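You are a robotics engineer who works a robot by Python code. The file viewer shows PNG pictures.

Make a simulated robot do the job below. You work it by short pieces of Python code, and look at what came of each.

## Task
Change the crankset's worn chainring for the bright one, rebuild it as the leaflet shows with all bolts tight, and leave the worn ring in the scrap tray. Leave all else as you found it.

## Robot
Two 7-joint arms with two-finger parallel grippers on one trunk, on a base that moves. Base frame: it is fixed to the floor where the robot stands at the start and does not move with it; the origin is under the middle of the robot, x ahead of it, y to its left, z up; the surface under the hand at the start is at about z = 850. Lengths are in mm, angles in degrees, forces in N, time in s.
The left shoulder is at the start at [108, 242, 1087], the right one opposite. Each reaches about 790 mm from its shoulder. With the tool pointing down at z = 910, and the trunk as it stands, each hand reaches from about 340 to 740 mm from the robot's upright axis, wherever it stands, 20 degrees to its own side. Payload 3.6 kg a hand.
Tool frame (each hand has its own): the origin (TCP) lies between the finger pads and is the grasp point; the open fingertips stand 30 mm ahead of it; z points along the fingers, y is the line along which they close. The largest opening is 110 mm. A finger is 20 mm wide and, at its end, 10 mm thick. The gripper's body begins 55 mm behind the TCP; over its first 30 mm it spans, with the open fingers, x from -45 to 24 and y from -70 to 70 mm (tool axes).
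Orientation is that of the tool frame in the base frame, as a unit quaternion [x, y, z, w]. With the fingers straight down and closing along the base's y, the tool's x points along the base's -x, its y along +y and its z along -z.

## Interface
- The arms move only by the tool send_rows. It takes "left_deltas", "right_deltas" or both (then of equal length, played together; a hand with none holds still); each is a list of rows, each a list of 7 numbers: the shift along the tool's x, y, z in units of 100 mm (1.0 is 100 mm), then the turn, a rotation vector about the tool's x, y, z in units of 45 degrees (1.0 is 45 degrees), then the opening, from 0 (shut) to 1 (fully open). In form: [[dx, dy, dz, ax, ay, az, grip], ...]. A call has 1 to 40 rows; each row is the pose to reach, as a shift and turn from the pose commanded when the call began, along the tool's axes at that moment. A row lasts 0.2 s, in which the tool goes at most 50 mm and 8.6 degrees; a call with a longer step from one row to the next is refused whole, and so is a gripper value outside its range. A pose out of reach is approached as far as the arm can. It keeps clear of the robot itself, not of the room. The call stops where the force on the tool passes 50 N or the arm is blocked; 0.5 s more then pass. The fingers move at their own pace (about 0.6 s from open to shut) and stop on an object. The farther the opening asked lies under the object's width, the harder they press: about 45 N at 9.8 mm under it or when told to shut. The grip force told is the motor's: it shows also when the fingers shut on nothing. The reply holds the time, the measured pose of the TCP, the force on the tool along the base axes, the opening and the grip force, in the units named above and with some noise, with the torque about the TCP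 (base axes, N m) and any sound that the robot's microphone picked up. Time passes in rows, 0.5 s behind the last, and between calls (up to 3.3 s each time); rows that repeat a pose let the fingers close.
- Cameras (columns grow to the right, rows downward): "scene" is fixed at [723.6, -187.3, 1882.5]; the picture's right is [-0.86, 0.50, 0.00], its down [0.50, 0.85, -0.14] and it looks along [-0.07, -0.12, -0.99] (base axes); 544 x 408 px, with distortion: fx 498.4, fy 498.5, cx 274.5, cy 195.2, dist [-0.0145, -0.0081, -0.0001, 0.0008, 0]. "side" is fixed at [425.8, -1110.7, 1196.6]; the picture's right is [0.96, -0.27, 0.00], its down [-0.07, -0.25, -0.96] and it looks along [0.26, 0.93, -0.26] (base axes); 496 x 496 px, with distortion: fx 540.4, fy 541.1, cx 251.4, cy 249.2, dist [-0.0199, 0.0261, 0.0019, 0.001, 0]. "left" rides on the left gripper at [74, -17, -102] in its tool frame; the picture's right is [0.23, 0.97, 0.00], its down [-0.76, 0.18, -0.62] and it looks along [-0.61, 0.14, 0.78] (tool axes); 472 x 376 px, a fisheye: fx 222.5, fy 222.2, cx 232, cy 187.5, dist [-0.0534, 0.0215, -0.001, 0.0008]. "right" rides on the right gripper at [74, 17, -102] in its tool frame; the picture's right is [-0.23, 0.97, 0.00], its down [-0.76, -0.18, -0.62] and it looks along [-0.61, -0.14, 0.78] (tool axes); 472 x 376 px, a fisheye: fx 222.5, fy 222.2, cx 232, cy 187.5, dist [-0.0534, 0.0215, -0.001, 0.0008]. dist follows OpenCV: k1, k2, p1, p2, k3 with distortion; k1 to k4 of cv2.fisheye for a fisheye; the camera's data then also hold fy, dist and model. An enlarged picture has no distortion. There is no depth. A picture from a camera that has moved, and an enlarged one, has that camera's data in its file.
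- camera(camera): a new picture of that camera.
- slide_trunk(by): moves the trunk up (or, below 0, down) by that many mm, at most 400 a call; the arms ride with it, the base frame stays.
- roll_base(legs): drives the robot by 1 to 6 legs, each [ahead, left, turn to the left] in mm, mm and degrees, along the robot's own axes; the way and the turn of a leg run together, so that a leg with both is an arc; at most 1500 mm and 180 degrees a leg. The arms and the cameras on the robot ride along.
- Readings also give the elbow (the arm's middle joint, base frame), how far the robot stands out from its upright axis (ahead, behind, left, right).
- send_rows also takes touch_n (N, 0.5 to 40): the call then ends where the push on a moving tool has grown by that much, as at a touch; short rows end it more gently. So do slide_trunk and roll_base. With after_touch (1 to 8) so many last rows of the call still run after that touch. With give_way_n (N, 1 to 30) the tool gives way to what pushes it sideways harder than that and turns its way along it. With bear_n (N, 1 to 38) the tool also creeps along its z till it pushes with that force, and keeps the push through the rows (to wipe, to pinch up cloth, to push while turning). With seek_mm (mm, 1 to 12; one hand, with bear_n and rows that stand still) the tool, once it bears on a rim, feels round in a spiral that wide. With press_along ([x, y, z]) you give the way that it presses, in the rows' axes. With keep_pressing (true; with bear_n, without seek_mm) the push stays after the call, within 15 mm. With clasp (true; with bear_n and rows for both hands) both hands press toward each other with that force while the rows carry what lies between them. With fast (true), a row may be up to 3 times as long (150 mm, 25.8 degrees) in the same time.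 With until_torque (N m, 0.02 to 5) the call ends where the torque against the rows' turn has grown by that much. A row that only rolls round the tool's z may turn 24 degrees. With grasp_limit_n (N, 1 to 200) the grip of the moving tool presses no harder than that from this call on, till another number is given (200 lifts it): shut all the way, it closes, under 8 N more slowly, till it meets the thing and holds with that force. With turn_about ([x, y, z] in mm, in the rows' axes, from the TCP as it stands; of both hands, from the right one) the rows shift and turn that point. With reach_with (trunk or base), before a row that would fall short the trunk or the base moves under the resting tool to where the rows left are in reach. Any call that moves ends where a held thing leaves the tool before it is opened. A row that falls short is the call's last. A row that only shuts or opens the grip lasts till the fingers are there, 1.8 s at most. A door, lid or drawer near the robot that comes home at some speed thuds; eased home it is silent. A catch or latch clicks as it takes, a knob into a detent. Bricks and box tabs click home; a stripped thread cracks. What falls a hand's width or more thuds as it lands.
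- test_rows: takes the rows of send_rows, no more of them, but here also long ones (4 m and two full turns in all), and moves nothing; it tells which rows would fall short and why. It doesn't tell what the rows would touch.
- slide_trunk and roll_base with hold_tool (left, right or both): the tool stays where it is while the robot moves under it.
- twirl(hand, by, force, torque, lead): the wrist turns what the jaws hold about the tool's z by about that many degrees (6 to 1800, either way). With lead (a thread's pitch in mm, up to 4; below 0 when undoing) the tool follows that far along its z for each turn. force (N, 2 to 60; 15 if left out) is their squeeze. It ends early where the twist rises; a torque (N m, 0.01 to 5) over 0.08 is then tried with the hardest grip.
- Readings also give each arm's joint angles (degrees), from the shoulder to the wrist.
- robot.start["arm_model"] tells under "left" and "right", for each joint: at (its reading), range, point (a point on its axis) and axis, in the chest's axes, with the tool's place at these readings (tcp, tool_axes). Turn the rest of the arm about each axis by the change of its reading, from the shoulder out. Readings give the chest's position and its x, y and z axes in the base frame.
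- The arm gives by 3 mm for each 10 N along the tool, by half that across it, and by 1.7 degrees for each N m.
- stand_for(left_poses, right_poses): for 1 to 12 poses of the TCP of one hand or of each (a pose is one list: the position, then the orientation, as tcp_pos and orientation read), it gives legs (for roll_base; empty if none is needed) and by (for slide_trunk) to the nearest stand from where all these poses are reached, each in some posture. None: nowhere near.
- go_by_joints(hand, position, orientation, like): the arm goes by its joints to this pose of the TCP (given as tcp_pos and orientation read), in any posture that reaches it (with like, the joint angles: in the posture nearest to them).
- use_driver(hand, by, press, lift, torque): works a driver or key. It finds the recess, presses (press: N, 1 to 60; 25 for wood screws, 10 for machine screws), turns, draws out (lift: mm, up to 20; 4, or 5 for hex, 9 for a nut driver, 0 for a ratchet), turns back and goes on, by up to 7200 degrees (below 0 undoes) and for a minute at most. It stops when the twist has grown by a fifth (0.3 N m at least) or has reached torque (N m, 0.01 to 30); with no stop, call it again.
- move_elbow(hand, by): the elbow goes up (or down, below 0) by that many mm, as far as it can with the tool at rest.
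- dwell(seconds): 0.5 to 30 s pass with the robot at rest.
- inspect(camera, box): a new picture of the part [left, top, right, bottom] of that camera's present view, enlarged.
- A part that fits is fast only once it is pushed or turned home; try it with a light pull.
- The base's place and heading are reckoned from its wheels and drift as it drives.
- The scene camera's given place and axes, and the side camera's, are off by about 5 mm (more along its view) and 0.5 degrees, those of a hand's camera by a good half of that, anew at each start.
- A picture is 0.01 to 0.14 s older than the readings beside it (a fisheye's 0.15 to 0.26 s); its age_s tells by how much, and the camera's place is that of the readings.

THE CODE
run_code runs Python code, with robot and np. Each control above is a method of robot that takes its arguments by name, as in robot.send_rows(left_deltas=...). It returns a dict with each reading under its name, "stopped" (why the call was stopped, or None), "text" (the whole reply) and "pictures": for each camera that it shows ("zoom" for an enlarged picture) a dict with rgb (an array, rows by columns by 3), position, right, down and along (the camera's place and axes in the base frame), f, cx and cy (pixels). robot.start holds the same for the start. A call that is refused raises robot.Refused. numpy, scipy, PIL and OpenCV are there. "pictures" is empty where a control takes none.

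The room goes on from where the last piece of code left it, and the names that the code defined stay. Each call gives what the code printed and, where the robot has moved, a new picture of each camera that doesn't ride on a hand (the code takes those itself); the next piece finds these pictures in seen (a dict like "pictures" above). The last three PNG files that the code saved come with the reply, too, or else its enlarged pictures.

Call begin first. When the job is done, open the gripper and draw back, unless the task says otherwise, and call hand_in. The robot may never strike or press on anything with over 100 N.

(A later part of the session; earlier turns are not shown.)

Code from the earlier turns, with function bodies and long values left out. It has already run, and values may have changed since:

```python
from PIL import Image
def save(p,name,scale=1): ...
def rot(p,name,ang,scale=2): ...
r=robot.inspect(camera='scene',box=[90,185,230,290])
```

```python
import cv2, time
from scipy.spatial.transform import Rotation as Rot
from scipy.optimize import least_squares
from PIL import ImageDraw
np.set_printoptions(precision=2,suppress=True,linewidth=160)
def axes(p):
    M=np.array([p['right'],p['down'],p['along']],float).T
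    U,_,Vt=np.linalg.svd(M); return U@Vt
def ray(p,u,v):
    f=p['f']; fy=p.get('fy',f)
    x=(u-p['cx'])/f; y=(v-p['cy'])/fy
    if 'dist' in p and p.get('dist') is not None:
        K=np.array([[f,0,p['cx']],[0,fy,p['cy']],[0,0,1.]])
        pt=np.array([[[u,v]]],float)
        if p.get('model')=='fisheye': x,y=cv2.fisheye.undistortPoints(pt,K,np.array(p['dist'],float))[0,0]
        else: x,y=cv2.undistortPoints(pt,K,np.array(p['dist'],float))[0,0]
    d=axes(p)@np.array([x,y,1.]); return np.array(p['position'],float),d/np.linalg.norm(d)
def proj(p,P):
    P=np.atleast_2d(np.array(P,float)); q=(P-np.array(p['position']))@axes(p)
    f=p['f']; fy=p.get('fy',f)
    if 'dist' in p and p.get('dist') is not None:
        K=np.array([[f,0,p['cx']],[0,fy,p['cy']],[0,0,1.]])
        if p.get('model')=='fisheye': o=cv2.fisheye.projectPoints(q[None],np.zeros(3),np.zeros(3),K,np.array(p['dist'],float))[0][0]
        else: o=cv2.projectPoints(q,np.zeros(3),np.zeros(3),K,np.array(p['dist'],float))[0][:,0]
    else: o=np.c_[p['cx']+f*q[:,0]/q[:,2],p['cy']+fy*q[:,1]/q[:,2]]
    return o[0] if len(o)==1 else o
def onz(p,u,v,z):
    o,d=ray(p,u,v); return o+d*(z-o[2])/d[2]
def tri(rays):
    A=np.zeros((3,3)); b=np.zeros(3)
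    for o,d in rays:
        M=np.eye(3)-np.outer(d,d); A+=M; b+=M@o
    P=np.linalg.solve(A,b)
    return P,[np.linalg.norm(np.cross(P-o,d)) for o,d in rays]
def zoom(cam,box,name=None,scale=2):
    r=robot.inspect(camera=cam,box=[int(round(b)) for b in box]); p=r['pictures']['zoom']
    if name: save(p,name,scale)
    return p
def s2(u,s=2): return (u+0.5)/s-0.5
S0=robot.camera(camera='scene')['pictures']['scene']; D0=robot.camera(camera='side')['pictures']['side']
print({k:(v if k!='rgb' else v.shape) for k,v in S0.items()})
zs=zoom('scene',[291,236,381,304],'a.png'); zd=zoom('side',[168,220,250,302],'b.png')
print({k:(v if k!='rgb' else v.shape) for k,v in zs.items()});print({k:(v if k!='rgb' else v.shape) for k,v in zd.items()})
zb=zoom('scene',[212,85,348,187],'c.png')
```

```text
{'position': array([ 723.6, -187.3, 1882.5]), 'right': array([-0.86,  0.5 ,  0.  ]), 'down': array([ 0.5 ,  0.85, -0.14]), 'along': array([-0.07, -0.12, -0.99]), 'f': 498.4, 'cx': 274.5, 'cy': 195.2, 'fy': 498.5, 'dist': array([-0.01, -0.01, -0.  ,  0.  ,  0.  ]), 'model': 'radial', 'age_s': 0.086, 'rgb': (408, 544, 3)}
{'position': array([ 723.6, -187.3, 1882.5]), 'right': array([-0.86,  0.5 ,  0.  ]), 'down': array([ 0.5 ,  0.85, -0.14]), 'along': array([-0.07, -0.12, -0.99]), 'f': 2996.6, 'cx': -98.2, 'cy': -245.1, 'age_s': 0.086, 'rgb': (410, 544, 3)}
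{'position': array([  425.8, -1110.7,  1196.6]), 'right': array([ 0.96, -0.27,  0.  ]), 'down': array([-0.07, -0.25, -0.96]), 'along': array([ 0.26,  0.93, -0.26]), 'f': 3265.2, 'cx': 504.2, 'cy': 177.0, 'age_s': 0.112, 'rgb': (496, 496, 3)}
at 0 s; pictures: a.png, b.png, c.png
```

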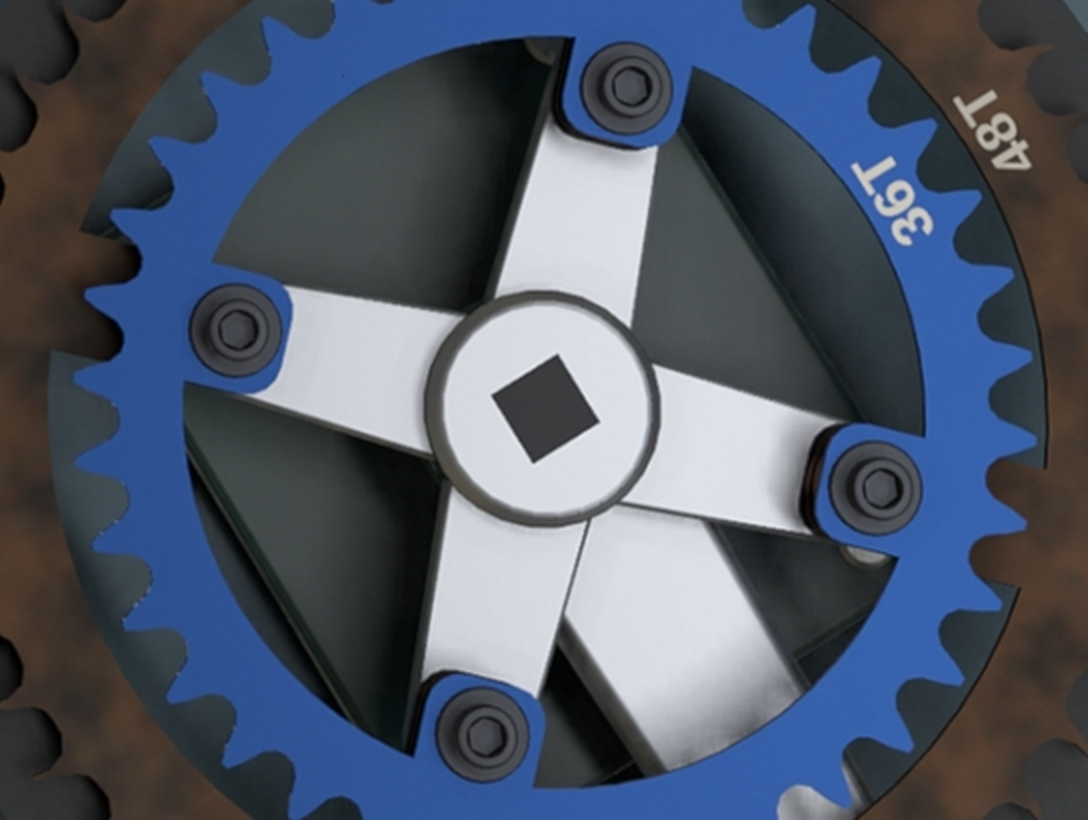

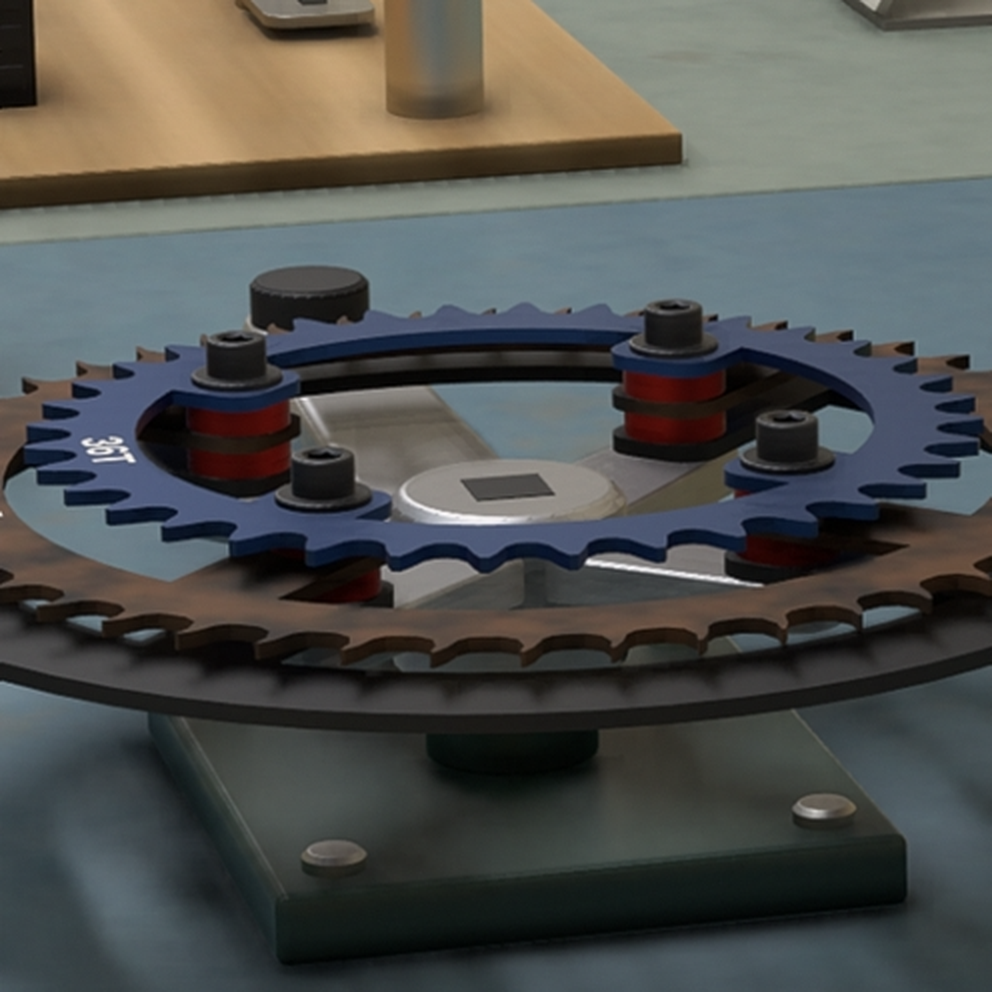

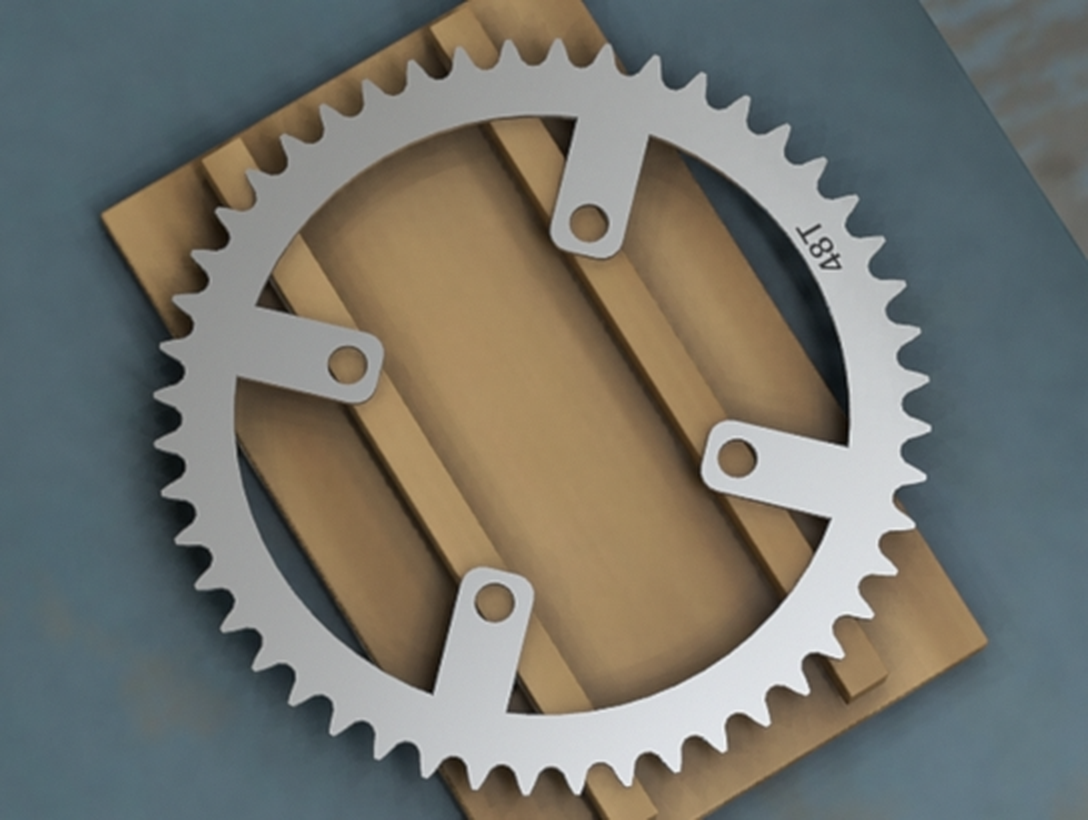

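```python
# scene: top (629,86), right (882,488), bottom (486,736), left(237,329); side: 
sc={'A':(629.5,87),'B':(882,488),'C':(486,736),'D':(237,329)}
sd={'A':(323,453),'B':(236,338),'C':(674,306),'D':(787,416)}
BOLT={}
for k in sc:
    P,e=tri([ray(zs,s2(sc[k][0]),s2(sc[k][1])),ray(zd,s2(sd[k][0]),s2(sd[k][1]))]); BOLT[k]=P; print(k,P,np.round(e,2))
print(np.mean(list(BOLT.values()),0), [np.linalg.norm(BOLT[a]-BOLT[b]) for a,b in ['AB','BC','CD','DA','AC','BD']])
zd2=zoom('side',[140,295,300,405],'b.png')
sc={'A':(589,222),'B':(737,458),'C':(495,602),'D':(347,365)}
sd={'A':(375,516),'B':(312,385),'C':(609,350),'D':(698,473)}
NH={}
for k in sc:
    P,e=tri([ray(zb,s2(sc[k][0]),s2(sc[k][1])),ray(zd2,s2(sd[k][0]),s2(sd[k][1]))]); NH[k]=P; print(k,P,np.round(e,2))
print(np.mean(list(NH.values()),0), [np.linalg.norm(NH[a]-NH[b]) for a,b in ['AB','BC','CD','DA','AC','BD']])
zk=zoom('side',[115,185,197,267],'a.png'); zk2=zoom('scene',[410,340,500,408],'b.png')
zt=zoom('scene',[130,290,330,408],'c.png')
```

```text
A [ 586.46 -158.71  918.5 ] [0.58 0.58]
B [584.97 -84.26 917.46] [0.38 0.38]
C [659.05 -82.79 917.15] [0.69 0.69]
D [ 660.2  -157.35  918.33] [0.89 0.89]
[ 622.67 -120.77  917.86] [np.float64(74.47285435947248), np.float64(74.09652490167383), np.float64(74.57552290764833), np.float64(73.76112740181343), np.float64(105.04915432892282), np.float64(104.89634703082399)]
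A [ 541.16 -452.07  869.61] [0.73 0.73]
B [ 539.88 -377.87  868.79] [0.83 0.83]
C [ 613.48 -376.53  868.59] [1.1 1.1]
D [ 615.08 -450.49  869.54] [1.14 1.14]
[ 577.4  -414.24  869.13] [np.float64(74.21216491204467), np.float64(73.61635428231658), np.float64(73.98748350444414), np.float64(73.93843718527222), np.float64(104.59102853043264), np.float64(104.53897290499751)]
at 0 s; pictures: a.png, b.png, c.png
```

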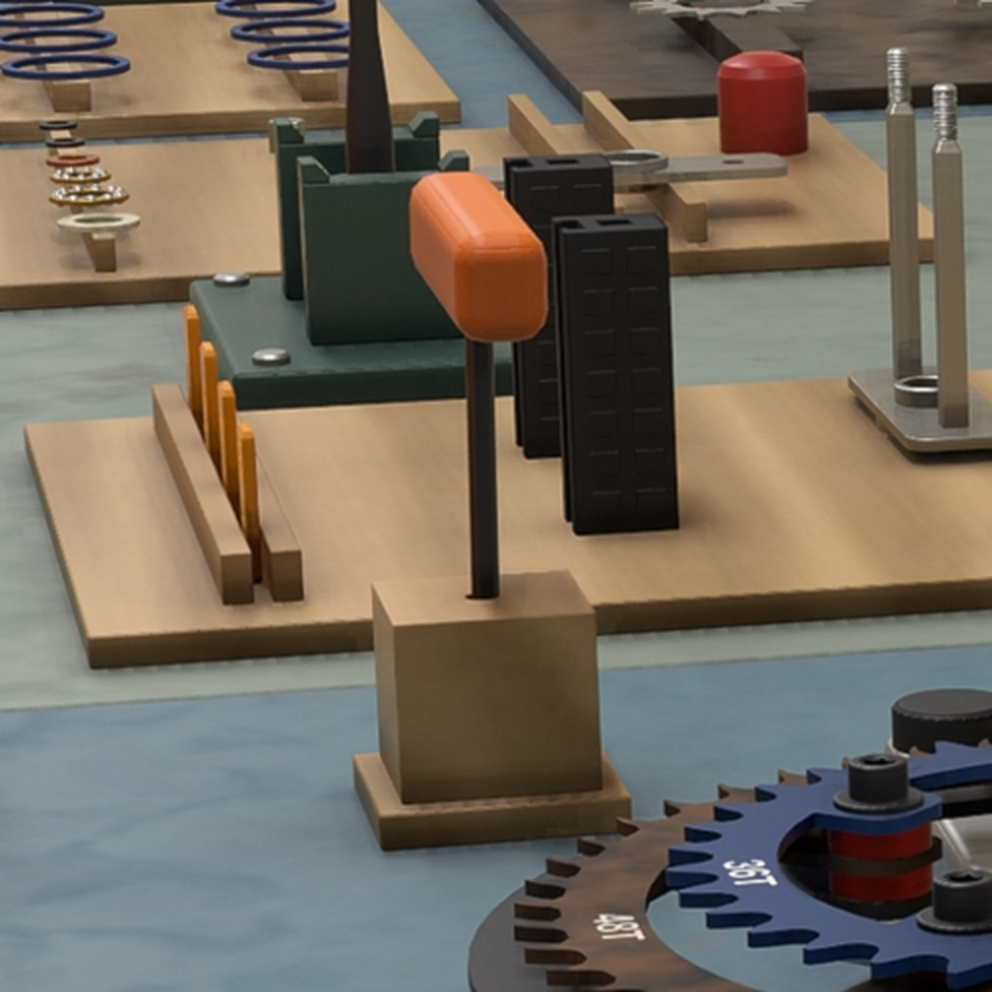

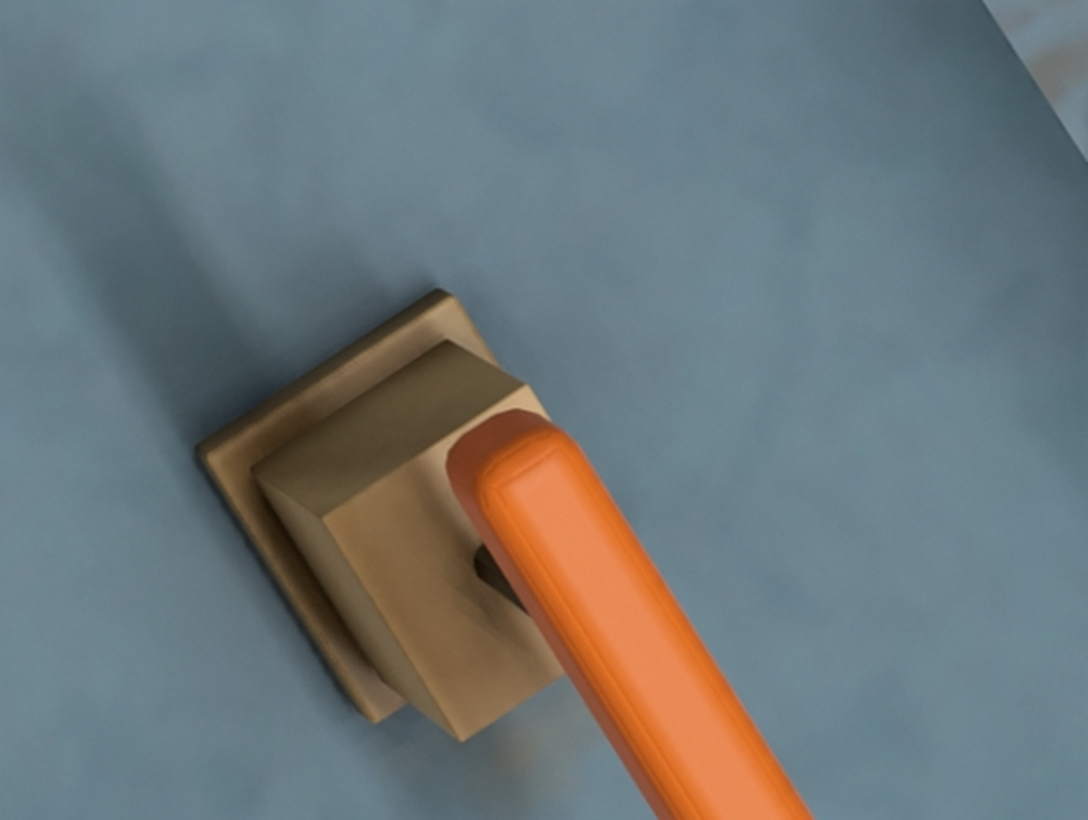

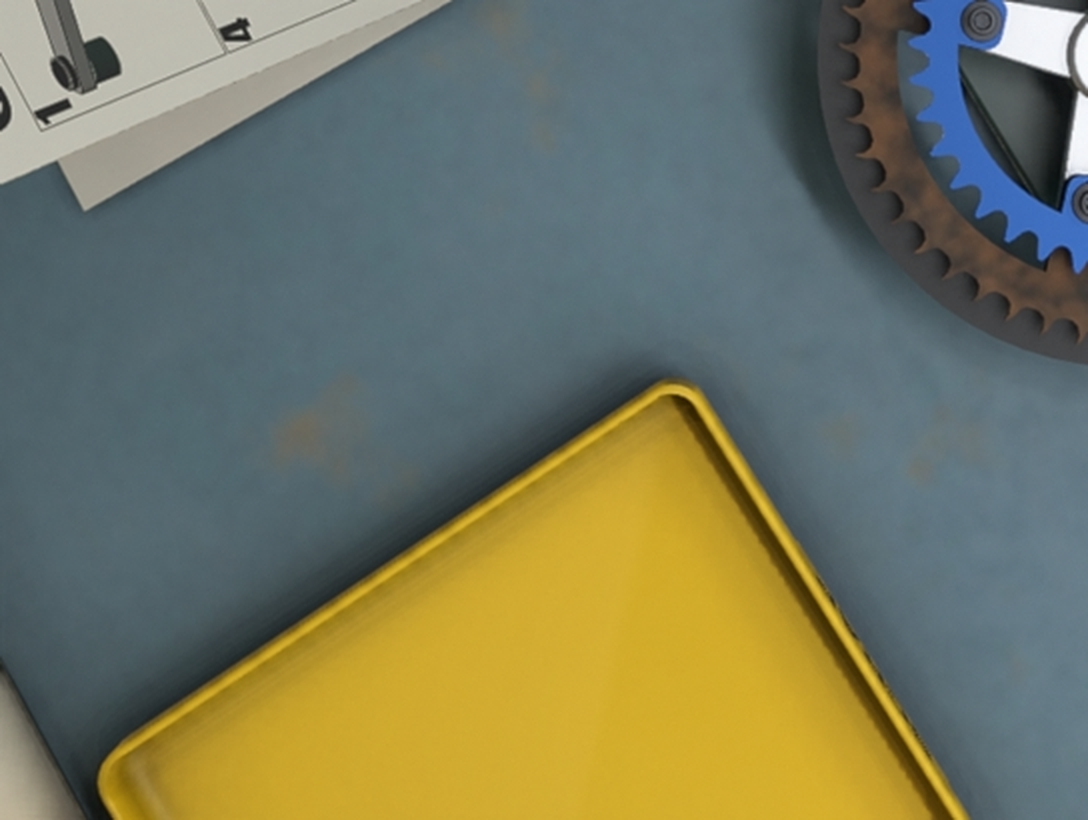

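```python
def T2(p,a,q,b):
    P,e=tri([ray(p,s2(a[0]),s2(a[1])),ray(q,s2(b[0]),s2(b[1]))]); return np.round(P,1),np.round(e,1)
print('block top near-left',T2(zk2,(528,385),zk,(393,626)))
print('block top near-right',T2(zk2,(325,517),zk,(596,613)))
print('block top far-right',T2(zk2,(461,741),zk,(570,571)))
print('base near-right',T2(zk2,(197,450),zk,(631,833)))
print('base near-left',T2(zk2,(440,289),zk,(381,850)))
print('handle near top',T2(zk2,(522,462),zk,(497,245)))
print('hole',onz(zk,s2(484),s2(596),897))
for n,uv in dict(tray_near=(680,378),tray_far=(100,765)).items(): print(n,onz(zt,s2(uv[0]),s2(uv[1]),880))
for uv in [(272,0),(405,215),(527,400),(0,130),(130,408),(228,252),(125,296),(143,298),(8,65),(135,80),(382,347)]: print(uv,onz(S0,*uv,850))
for uv in [(260,235),(297,262),(350,230),(297,275)]: print(uv,onz(D0,*uv,880))
zt2=zoom('side',[250,200,370,300],'a.png')
```

```text
block top near-left (array([527.1, 162. , 885.2]), array([0.1, 0.1]))
block top near-right (array([566.9, 162.6, 885. ]), array([0.4, 0.4]))
block top far-right (array([566.6, 203. , 884.4]), array([0.3, 0.3]))
base near-right (array([572.1, 158.5, 840. ]), array([0.2, 0.2]))
base near-left (array([522.3, 157. , 840.7]), array([0.2, 0.2]))
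handle near top (array([549.3, 143.3, 963.9]), array([0., 0.]))
hole [542.6  133.14 897.  ]
tray_near [ 818.53 -101.72  880.  ]
tray_far [1062.64  -89.84  880.  ]
(272, 0) [ 433.14 -695.74  850.  ]
(405, 215) [ 435.67 -141.63  850.  ]
(527, 400) [423.35 294.06 850.  ]
(0, 130) [1086.93 -734.04  850.  ]
(130, 408) [1111.55  -91.43  850.  ]
(228, 252) [ 791.57 -260.93  850.  ]
(125, 296) [1017.24 -289.23  850.  ]
(143, 298) [ 987.3 -267.2  850. ]
(8, 65) [1008.13 -857.79  850.  ]
(135, 80) [ 783.31 -685.32  850.  ]
(382, 347) [618.23  60.22 850.  ]
(260, 235) [797.09 125.09 880.  ]
(297, 262) [ 803.57 -117.01  880.  ]
(350, 230) [1033.8   114.25  880.  ]
(297, 275) [ 773.54 -197.57  880.  ]
at 0 s; pictures: a.png
```

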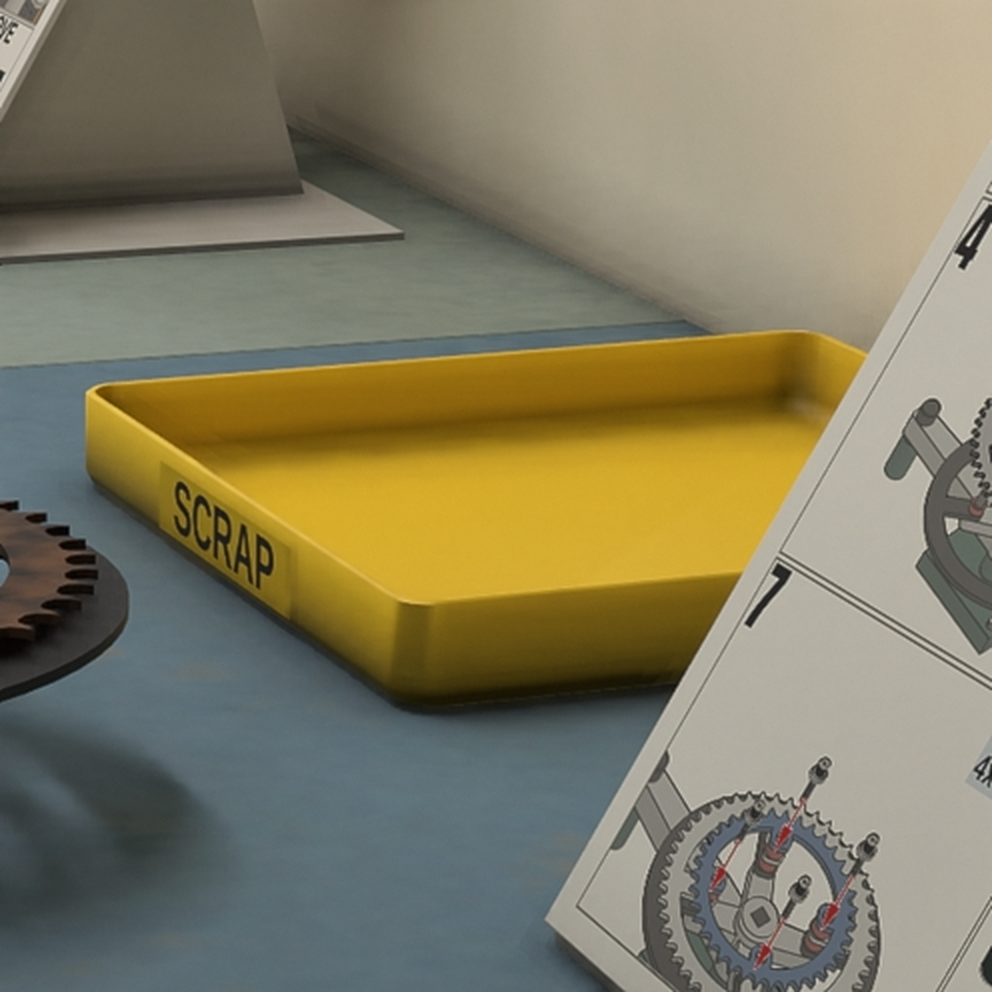

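```python
ST={'r':robot.start}
GR={'left':1.0,'right':1.0}
def upd(r):
    if 'left_tcp_pos' in r: ST['r']=r
    return r
def pose(h,r=None):
    r=r or ST['r']; return np.array(r[h+'_tcp_pos'],float),Rot.from_quat(r[h+'_orientation'])
def Rdown(yaw):  # yaw 0: tool x = -base x, tool y=+base y
    return Rot.from_euler('z',yaw,degrees=True)*Rot.from_quat([0,1,0,0])
def yawtilt(R):
    M=R.as_matrix(); return np.degrees(np.arctan2(-M[1,0],-M[0,0])), np.degrees(M[:2,2])
def show(h,r=None):
    r=r or ST['r']; p,R=pose(h,r); y,t=yawtilt(R)
    print(f"{h[0].upper()} t={r['clock']:.0f} p={p} yaw={y:.2f} tilt={t} F={np.array(r[h+'_wrist_force'])} T={np.array(r[h+'_torque'])} gap={r[h+'_finger_gap']} gf={r[h+'_grasp_force']} j={np.round(r[h+'_joint angles']).astype(int).tolist()} stop={r.get('stopped')}")
for i in range(4):
    r=upd(robot.dwell(seconds=0.5)); show('left'); show('right')
print(r['text'])
for z in (0,100,200,300): print(z,onz(S0,405,190,z),onz(S0,462,282,z))
for z in (400,600,800): print(z,onz(S0,440,215,z),onz(S0,490,205,z))
print(robot.stand_for(left_poses=[[660,-157,1040,0,1,0,0],[547,182,960,0,1,0,0],[845,10,880,0,1,0,0]],right_poses=[[660,-83,1040,0,1,0,0],[490,-414,890,0,1,0,0]]))
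```

```text
L t=0 p=[ 400.9   95.  1041.9] yaw=-0.11 tilt=[-0.   -0.11] F=[ 0.2  0.1 -0.3] T=[ 0.    0.03 -0.04] gap=110.4 gf=0.1 j=[133, 32, -93, 118, 152, -108, 121] stop=None
R t=0 p=[ 417.5 -290.1 1109.5] yaw=0.00 tilt=[ 0.11 -0.11] F=[ 0.2 -1.  -0.2] T=[0.02 0.   0.02] gap=109.9 gf=0.1 j=[157, 59, -113, 114, -102, 127, -172] stop=None
L t=1 p=[ 401.    95.  1041.9] yaw=-0.11 tilt=[-0.   -0.11] F=[ 0.4  0.5 -0.7] T=[-0.03  0.01  0.01] gap=110.4 gf=0.1 j=[133, 32, -93, 118, 152, -108, 121] stop=None
R t=1 p=[ 417.5 -290.1 1109.5] yaw=0.00 tilt=[ 0.11 -0.11] F=[-0.1 -0.2 -0.7] T=[ 0.02 -0.01 -0.03] gap=109.9 gf=0.1 j=[157, 59, -113, 114, -102, 127, -172] stop=None
L t=2 p=[ 401.    95.  1041.9] yaw=-0.11 tilt=[-0.   -0.11] F=[-0.4  0.1 -0.8] T=[0.02 0.01 0.01] gap=110.4 gf=0.1 j=[133, 32, -93, 118, 152, -108, 121] stop=None
R t=2 p=[ 417.5 -290.1 1109.5] yaw=0.00 tilt=[ 0.11 -0.11] F=[ 0.8  0.9 -0.5] T=[-0.01 -0.02  0.03] gap=109.9 gf=0.1 j=[157, 59, -113, 114, -102, 127, -172] stop=None
L t=2 p=[ 401.    95.  1041.9] yaw=-0.11 tilt=[-0.   -0.11] F=[0.5 0.7 0.9] T=[-0.03 -0.03 -0.02] gap=110.4 gf=0.1 j=[133, 32, -93, 118, 152, -108, 121] stop=None
R t=2 p=[ 417.5 -290.1 1109.5] yaw=0.00 tilt=[ 0.11 -0.11] F=[0.5 0.5 0. ] T=[ 0.   -0.01 -0.02] gap=109.9 gf=0.0 j=[157, 59, -113, 114, -102, 127, -172] stop=None
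clock: 2.0
left_tcp_pos: [401.0, 95.0, 1041.9]
left_orientation: [0.001, 1.0, -0.001, 0.0]
left_wrist_force: [0.5, 0.7, 0.9]
left_mean force: [-0.32, 0.17, -0.2]
left_torque: [-0.03, -0.03, -0.02]
left_finger_gap: 110.4
left_grasp_force: 0.1
left_joint angles: [133.3, 31.5, -92.9, 118.3, 152.5, -108.5, 120.8]
left_elbow: [352.2, 376.2, 1219.2]
right_tcp_pos: [417.5, -290.1, 1109.5]
right_orientation: [0.0, 1.0, -0.001, 0.001]
right_wrist_force: [0.5, 0.5, 0.0]
right_mean force: [-0.31, 0.19, -0.01]
right_torque: [0.0, -0.01, -0.02]
right_finger_gap: 109.9
right_grasp_force: 0.0
right_joint angles: [157.1, 58.9, -112.8, 113.5, -101.9, 126.9, -172.5]
right_elbow: [225.4, -496.1, 1226.9]
trunk travel left (down, up): [-204.0, 559.0]
robot x, y, heading: [-1.3, -1.2, -0.1]
stands out: [472.0, 270.0, 439.0, 568.0]
chest position: [88.9, -1.1, 1091.1]
chest axes: [[0.9691, 0.0, -0.2466], [0.0, 1.0, 0.0001], [0.2466, -0.0001, 0.9691]]
0 [ 147.14 -185.13    0.  ] [149.24 215.7    0.  ]
100 [ 177.76 -185.24  100.  ] [179.75 194.3  100.  ]
200 [ 208.38 -185.36  200.  ] [210.26 172.89 200.  ]
300 [ 239.01 -185.47  300.  ] [240.77 151.48 300.  ]
400 [219.65 -68.79 400.  ] [ 73.2  -18.06 400.  ]
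600 [287.64 -84.78 600.  ] [160.94 -40.89 600.  ]
800 [ 355.63 -100.77  800.  ] [248.69 -63.72 800.  ]
{'stopped': None, 'text': 'legs: [[300.0, -150.0, 0.0]]\nby: 200.0', 'legs': [[300.0, -150.0, 0.0]], 'by': 200.0, 'pictures': {}}
at 2 s; pictures: scene, side
```

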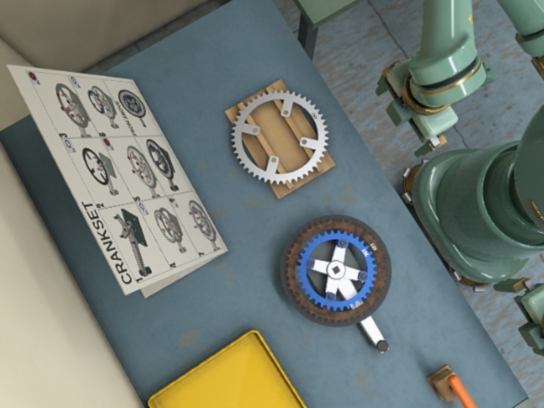

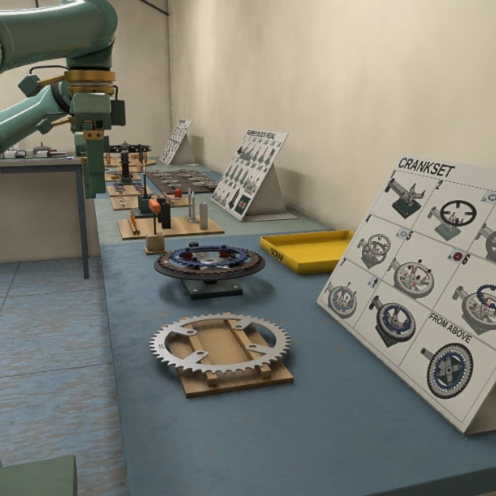

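```python
r=upd(robot.slide_trunk(by=150)); print(r['text'])
r=upd(robot.roll_base(legs=[[130,-100,0]])); print(r['text'])
```

```text
clock: 4.4
left_tcp_pos: [400.4, 94.8, 1189.8]
left_orientation: [0.001, 1.0, -0.001, -0.001]
left_wrist_force: [-0.3, -0.7, -0.2]
left_torque: [0.01, 0.02, -0.01]
left_finger_gap: 110.4
left_grasp_force: 0.0
left_joint angles: [133.4, 27.6, -108.0, 108.1, 151.8, -98.0, 102.7]
left_elbow: [295.5, 363.8, 1405.2]
right_tcp_pos: [385.5, -289.1, 1287.9]
right_orientation: [0.0, 0.999, 0.002, 0.044]
right_wrist_force: [0.8, -0.2, 0.5]
right_torque: [0.0, 0.02, 0.02]
right_finger_gap: 109.9
right_grasp_force: 0.1
right_joint angles: [165.2, 52.0, -131.2, 109.6, -89.7, 113.1, -172.7]
right_elbow: [149.7, -474.6, 1432.1]
trunk travel left (down, up): [-354.0, 409.0]
robot x, y, heading: [-1.2, -1.2, -0.1]
stands out: [456.0, 270.0, 428.0, 552.0]
chest position: [38.9, -0.7, 1239.5]
chest axes: [[0.9945, 0.0, -0.1044], [0.0, 1.0, 0.0001], [0.1044, -0.0001, 0.9945]]
the right hand was carried 33.0 mm aside
clock: 6.7
left_tcp_pos: [530.9, -6.9, 1191.3]
left_orientation: [0.001, 1.0, -0.001, 0.0]
left_wrist_force: [-0.2, -0.1, 0.0]
left_torque: [-0.02, 0.03, -0.02]
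left_finger_gap: 110.4
left_grasp_force: 0.0
left_joint angles: [133.5, 27.5, -107.9, 108.0, 151.8, -98.1, 102.7]
left_elbow: [423.8, 258.0, 1409.8]
right_tcp_pos: [513.6, -390.8, 1289.0]
right_orientation: [-0.001, 0.999, 0.002, 0.045]
right_wrist_force: [0.2, 0.1, -0.2]
right_torque: [0.04, 0.02, 0.0]
right_finger_gap: 109.9
right_grasp_force: 0.0
right_joint angles: [165.2, 52.0, -131.2, 109.5, -89.7, 113.2, -172.7]
right_elbow: [281.0, -574.7, 1428.5]
trunk travel left (down, up): [-354.0, 409.0]
robot x, y, heading: [127.3, -98.6, 0.1]
stands out: [454.0, 309.0, 428.0, 551.0]
chest position: [168.1, -101.1, 1241.2]
chest axes: [[0.9947, 0.0011, -0.103], [-0.0011, 1.0, -0.0003], [0.103, 0.0004, 0.9947]]
at 7 s; pictures: scene, side
```

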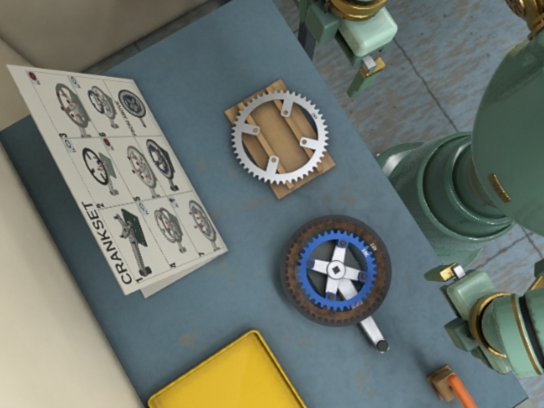

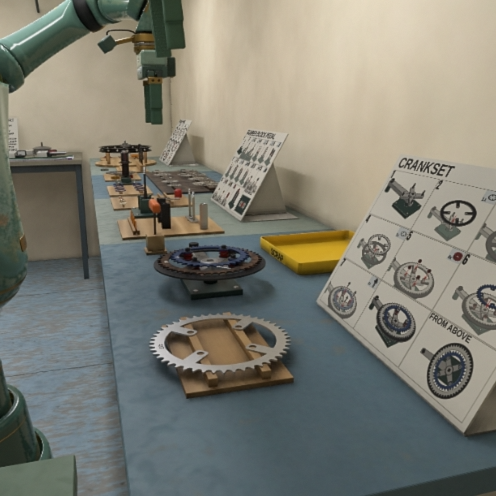

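```python
AM=robot.start['arm_model']
def fk(h,q,r=None,full=False):
    r=r or ST['r']; m=AM[h]; R=np.eye(3); t=np.zeros(3); pts=[]
    for i in range(7):
        a=np.array(m['axis'][i]); a=a/np.linalg.norm(a); p=np.array(m['point'][i])
        pts.append(R@p+t)
        Ri=Rot.from_rotvec(a*np.radians(q[i]-m['at'][i])).as_matrix()
        t=R@(p-Ri@p)+t; R=R@Ri
    P=R@np.array(m['tcp'])+t; M=R@np.array(m['tool_axes']).T
    C=np.array(r['chest axes']).T; c=np.array(r['chest position'])
    if full: return C@P+c, C@M, np.array([C@x+c for x in pts])
    return C@P+c, C@M
for h in ('left','right'):
    P,M,pts=fk(h,ST['r'][h+'_joint angles'],full=True); print(P,ST['r'][h+'_tcp_pos'],Rot.from_matrix(M).as_quat(),pts[3],ST['r'][h+'_elbow'])
def ik(h,P,R,q0,w=0.02):
    rg=np.array(AM[h]['range']); mid=rg.mean(1); half=(rg[:,1]-rg[:,0])/2; Rm=R.as_matrix()
    def f(q):
        p,M=fk(h,q); e=Rot.from_matrix(Rm.T@M).as_rotvec()
        return np.r_[p-P,np.degrees(e)*3,w*10*((q-mid)/half)**3]
    s=least_squares(f,np.clip(q0,rg[:,0]+1,rg[:,1]-1),bounds=(rg[:,0],rg[:,1]),max_nfev=60)
    return s.x,np.linalg.norm(s.fun[:6]),np.min(np.minimum(s.x-rg[:,0],rg[:,1]-s.x))
def iks(h,P,R,n=8):
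    rg=np.array(AM[h]['range']); out=[]; rs=np.random.RandomState(0)
    for i in range(n):
        q0=rg[:,0]+rs.rand(7)*(rg[:,1]-rg[:,0]); q0[:4]=[110,40,-100,80]
        q,e,m=ik(h,np.array(P,float),R,q0,w=0.2)
        if e<1.5 and not any(np.abs(q-o[0]).max()<25 for o in out): out.append((q,e,m))
    return out
t0=time.time()
for h in ('left','right'):
  for P in ([622,-121,1020],[622,-121,930]):
    for yaw in (-90,0,90,180):
        for q,e,m in iks(h,P,Rdown(yaw),6): print(h,P,yaw,np.round(q),round(m),np.round(fk(h,q,full=True)[2][3]))
print(time.time()-t0)
```

```text
[ 530.71   -6.67 1192.82] [530.9, -6.9, 1191.3] [ 0.  1. -0.  0.] [ 421.7   260.48 1408.92] [423.8, 258.0, 1409.8]
[ 513.67 -389.43 1290.39] [513.6, -390.8, 1289.0] [-0.    1.    0.    0.04] [ 279.76 -574.84 1428.69] [281.0, -574.7, 1428.5]
left [622, -121, 1020] -90 [  99.    5. -100.   76. -114.   97.  131.] 28 [ 500.  138. 1251.]
left [622, -121, 1020] -90 [ 65.  -5. -49.  76. 152. 161.  75.] 3 [ 461.   91. 1096.]
left [622, -121, 1020] -90 [  90.    5.  -87.   76.  120. -111.   17.] 28 [ 499.  141. 1208.]
left [622, -121, 1020] 0 [ 103.    4. -106.   76. -107.   92. -137.] 27 [ 499.  134. 1270.]
left [622, -121, 1020] 0 [ 64.  -6. -47.  76. 148. 164. 162.] 0 [ 460.   88. 1094.]
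left [622, -121, 1020] 0 [  91.    5.  -89.   76.  120. -109.  106.] 28 [ 499.  141. 1215.]
left [622, -121, 1020] 90 [ 101.    4. -103.   76. -110.   94.  -48.] 27 [ 500.  136. 1261.]
left [622, -121, 1020] 90 [ 118.   -4. -129.   76.  145.  -71.  172.] 0 [ 481.   97. 1338.]
left [622, -121, 1020] 90 [  81.    4.  -74.   76.  116. -126. -157.] 15 [ 492.  133. 1166.]
left [622, -121, 1020] 180 [ 101.    4. -103.   76. -110.   95.   42.] 27 [ 500.  136. 1261.]
left [622, -121, 1020] 180 [  90.    5.  -87.   76.  120. -111.  -73.] 28 [ 499.  141. 1207.]
left [622, -121, 930] -90 [  88.    3. -102.   71. -121.   91.  132.] 26 [ 496.  130. 1191.]
left [622, -121, 930] -90 [ 50. -11. -38.  71. 141. 147.  74.] 12 [ 413.   62. 1037.]
left [622, -121, 930] -90 [  77.    4.  -85.   71.  105. -106.   11.] 27 [ 485.  133. 1141.]
left [622, -121, 930] 0 [  92.    2. -108.   71. -112.   85. -135.] 25 [ 499.  125. 1211.]
left [622, -121, 930] 0 [ 46. -17. -29.  71. 126. 150. 154.] 6 [ 397.   37. 1031.]
left [622, -121, 930] 0 [  78.    4.  -86.   71.  105. -105.  101.] 27 [ 486.  133. 1144.]
left [622, -121, 930] 90 [  90.    3. -105.   71. -116.   88.  -46.] 26 [ 498.  127. 1201.]
left [622, -121, 930] 90 [ 106.   -6. -131.   71.  135.  -64.  172.] 0 [ 494.   88. 1274.]
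left [622, -121, 930] 90 [  71.    3.  -75.   71.  100. -115. -167.] 5 [ 474.  128. 1114.]
left [622, -121, 930] 180 [  90.    3. -105.   71. -116.   88.   44.] 26 [ 498.  127. 1201.]
left [622, -121, 930] 180 [  77.    4.  -85.   71.  105. -106.  -79.] 27 [ 484.  133. 1140.]
right [622, -121, 1020] -90 [ 102.   11. -104.   83. -111.   94.  -48.] 34 [ 498. -377. 1265.]
right [622, -121, 1020] -90 [ 119.    3. -129.   83.  141.  -70.  172.] 0 [ 483. -337. 1344.]
right [622, -121, 1020] -90 [  80.   11.  -73.   83.  117. -127. -157.] 15 [ 489. -374. 1161.]
right [622, -121, 1020] 0 [ 104.   11. -107.   83. -107.   91. -137.] 34 [ 497. -374. 1275.]
right [622, -121, 1020] 0 [ 64.   2. -49.  83. 154. 164. 164.] 0 [ 464. -332. 1092.]
right [622, -121, 1020] 0 [  92.   13.  -90.   83.  121. -107.  105.] 36 [ 498. -382. 1219.]
right [622, -121, 1020] 90 [  99.   12. -100.   83. -115.   97.  131.] 35 [ 499. -379. 1253.]
right [622, -121, 1020] 90 [ 64.   2. -49.  83. 155. 164.  74.] 0 [ 464. -333. 1092.]
right [622, -121, 1020] 90 [  91.   13.  -88.   83.  120. -110.   16.] 36 [ 497. -382. 1212.]
right [622, -121, 1020] 180 [ 102.   11. -104.   83. -111.   94.   42.] 34 [ 498. -377. 1265.]
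right [622, -121, 1020] 180 [  90.   13.  -88.   83.  120. -110.  -74.] 36 [ 497. -382. 1211.]
right [622, -121, 930] -90 [  91.   10. -106.   78. -116.   86.  -46.] 33 [ 498. -368. 1207.]
right [622, -121, 930] -90 [ 107.    1. -132.   78.  131.  -63.  172.] 0 [ 498. -326. 1282.]
right [622, -121, 930] -90 [  69.   10.  -73.   78.  101. -117. -167.] 5 [ 470. -367. 1106.]
right [622, -121, 930] 0 [  94.    9. -109.   78. -112.   83. -134.] 32 [ 499. -365. 1217.]
right [622, -121, 930] 0 [ 44. -10. -30.  78. 123. 158. 146.] 6 [ 397. -271. 1017.]
right [622, -121, 930] 0 [  78.   11.  -86.   78.  106. -105.  100.] 34 [ 485. -375. 1146.]
right [622, -121, 930] 90 [  88.   11. -102.   78. -121.   90.  133.] 34 [ 496. -371. 1193.]
right [622, -121, 930] 90 [ 48.  -5. -38.  78. 140. 152.  69.] 12 [ 413. -298. 1026.]
right [622, -121, 930] 90 [  77.   11.  -85.   78.  105. -106.   10.] 34 [ 484. -374. 1142.]
right [622, -121, 930] 180 [  91.   10. -106.   78. -116.   86.   44.] 33 [ 498. -368. 1206.]
right [622, -121, 930] 180 [  77.   11.  -85.   78.  105. -106.  -80.] 34 [ 483. -374. 1141.]
9.9135901927948
at 7 s; pictures: none, as the robot has not moved
```

```python
def extra(r):
    keys=('clock','left_','right_','trunk travel','robot x','stands out','chest ')
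    out=[l for l in r['text'].split('\n') if l and not l.startswith(keys)]
    if out: print('   >>',' | '.join(out))
def send(h,rows,**kw):
    r=upd(robot.send_rows(**{h+'_deltas':[[float(x) for x in row] for row in rows]},**kw)); extra(r); return r
def mkrows(h,dp,dR,grip,step,astep,hold=0,ease=True):
    n=max(1,int(np.ceil(max(np.linalg.norm(dp)/step,np.degrees(np.linalg.norm(dR))/astep))))
    if ease and n>=3:
        n+=2; w=np.ones(n); w[0]=w[-1]=1/3; w[1]=w[-2]=2/3; s=np.cumsum(w)/w.sum()
    else: s=np.arange(1,n+1)/n
    rows=[list(dp*a/100)+list(np.degrees(dR)*a/45)+[grip] for a in s]
    return rows+[rows[-1]]*hold
def goto(h,P=None,R=None,grip=None,step=30,astep=7.5,hold=1,quiet=False,test=False,**kw):
    if grip is not None and not test: GR[h]=grip
    p0,R0=pose(h); P=p0 if P is None else np.array(P,float); R=R0 if R is None else R
    if not isinstance(R,Rot): R=Rdown(R)
    dp=R0.inv().apply(P-p0); dR=(R0.inv()*R).as_rotvec()
    rows=mkrows(h,dp,dR,GR[h],step,astep,hold)
    if test: return robot.test_rows(**{h+'_deltas':[[float(x) for x in rows[-1]]]})['text']
    if len(rows)>40:
        r=goto(h,(p0+P)/2,R0*Rot.from_rotvec(dR/2),None,step,astep,0,True,**kw)
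        if r['stopped']: show(h); return r
        return goto(h,P,R,None,step,astep,hold,quiet,**kw)
    r=send(h,rows,**kw)
    if not quiet or r['stopped']: show(h)
    return r
def rel(h,d,dyaw=0,grip=None,step=30,astep=7.5,hold=1,quiet=False,**kw):
    if grip is not None: GR[h]=grip
    p0,R0=pose(h); dp=R0.inv().apply(np.array(d,float)); dR=R0.inv().apply([0,0,np.radians(dyaw)])
    r=send(h,mkrows(h,dp,dR,GR[h],step,astep,hold),**kw)
    if not quiet or r['stopped']: show(h)
    return r
def grip(h,mm,n=3,quiet=False,**kw):
    GR[h]=min(1,mm/110); r=send(h,[[0]*6+[GR[h]]]*n,**kw)
    if not quiet: show(h)
    return r
def cam(c,name=None,scale=2):
    p=robot.camera(camera=c)['pictures'][c]
    if name: save(p,name,scale)
    return p
def look(c,P,half=None,name=None,scale=2):
    p=cam(c); u,v=proj(p,P); H,W=p['rgb'].shape[:2]
    hw=half or W/12; hh=hw*H/W
    u=np.clip(u,hw,W-hw); v=np.clip(v,hh,H-hh)
    return zoom(c,[u-hw,v-hh,u+hw,v+hh],name,scale)
goto('left',[600,-60,1120],-45)
goto('left',[622,-121,1020],-90)
CC=np.mean(list(BOLT.values()),0)
pl=cam('left','a.png'); zl1=look('left',CC,80,'b.png')
```

```text
>> left joints allow a turn about the tool's z of: [270.0, -140.0]
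L t=9 p=[ 600.9  -60.3 1120.1] yaw=-44.77 tilt=[-0.04 -0.11] F=[0.5 0.4 0.3] T=[-0.03  0.    0.01] gap=110.4 gf=0.0 j=[112, 17, -99, 90, 139, -104, 60] stop=None
   >> left joints allow a turn about the tool's z of: [210.0, -190.0]
L t=11 p=[ 622.5 -120.1 1020.1] yaw=-90.16 tilt=[-0.32  0.32] F=[-0.2 -0.3 -0.2] T=[-0.01  0.02 -0.02] gap=110.4 gf=0.1 j=[94, 6, -92, 77, 122, -106, 14] stop=None
at 11 s; pictures: scene, side, a.png, b.png
```

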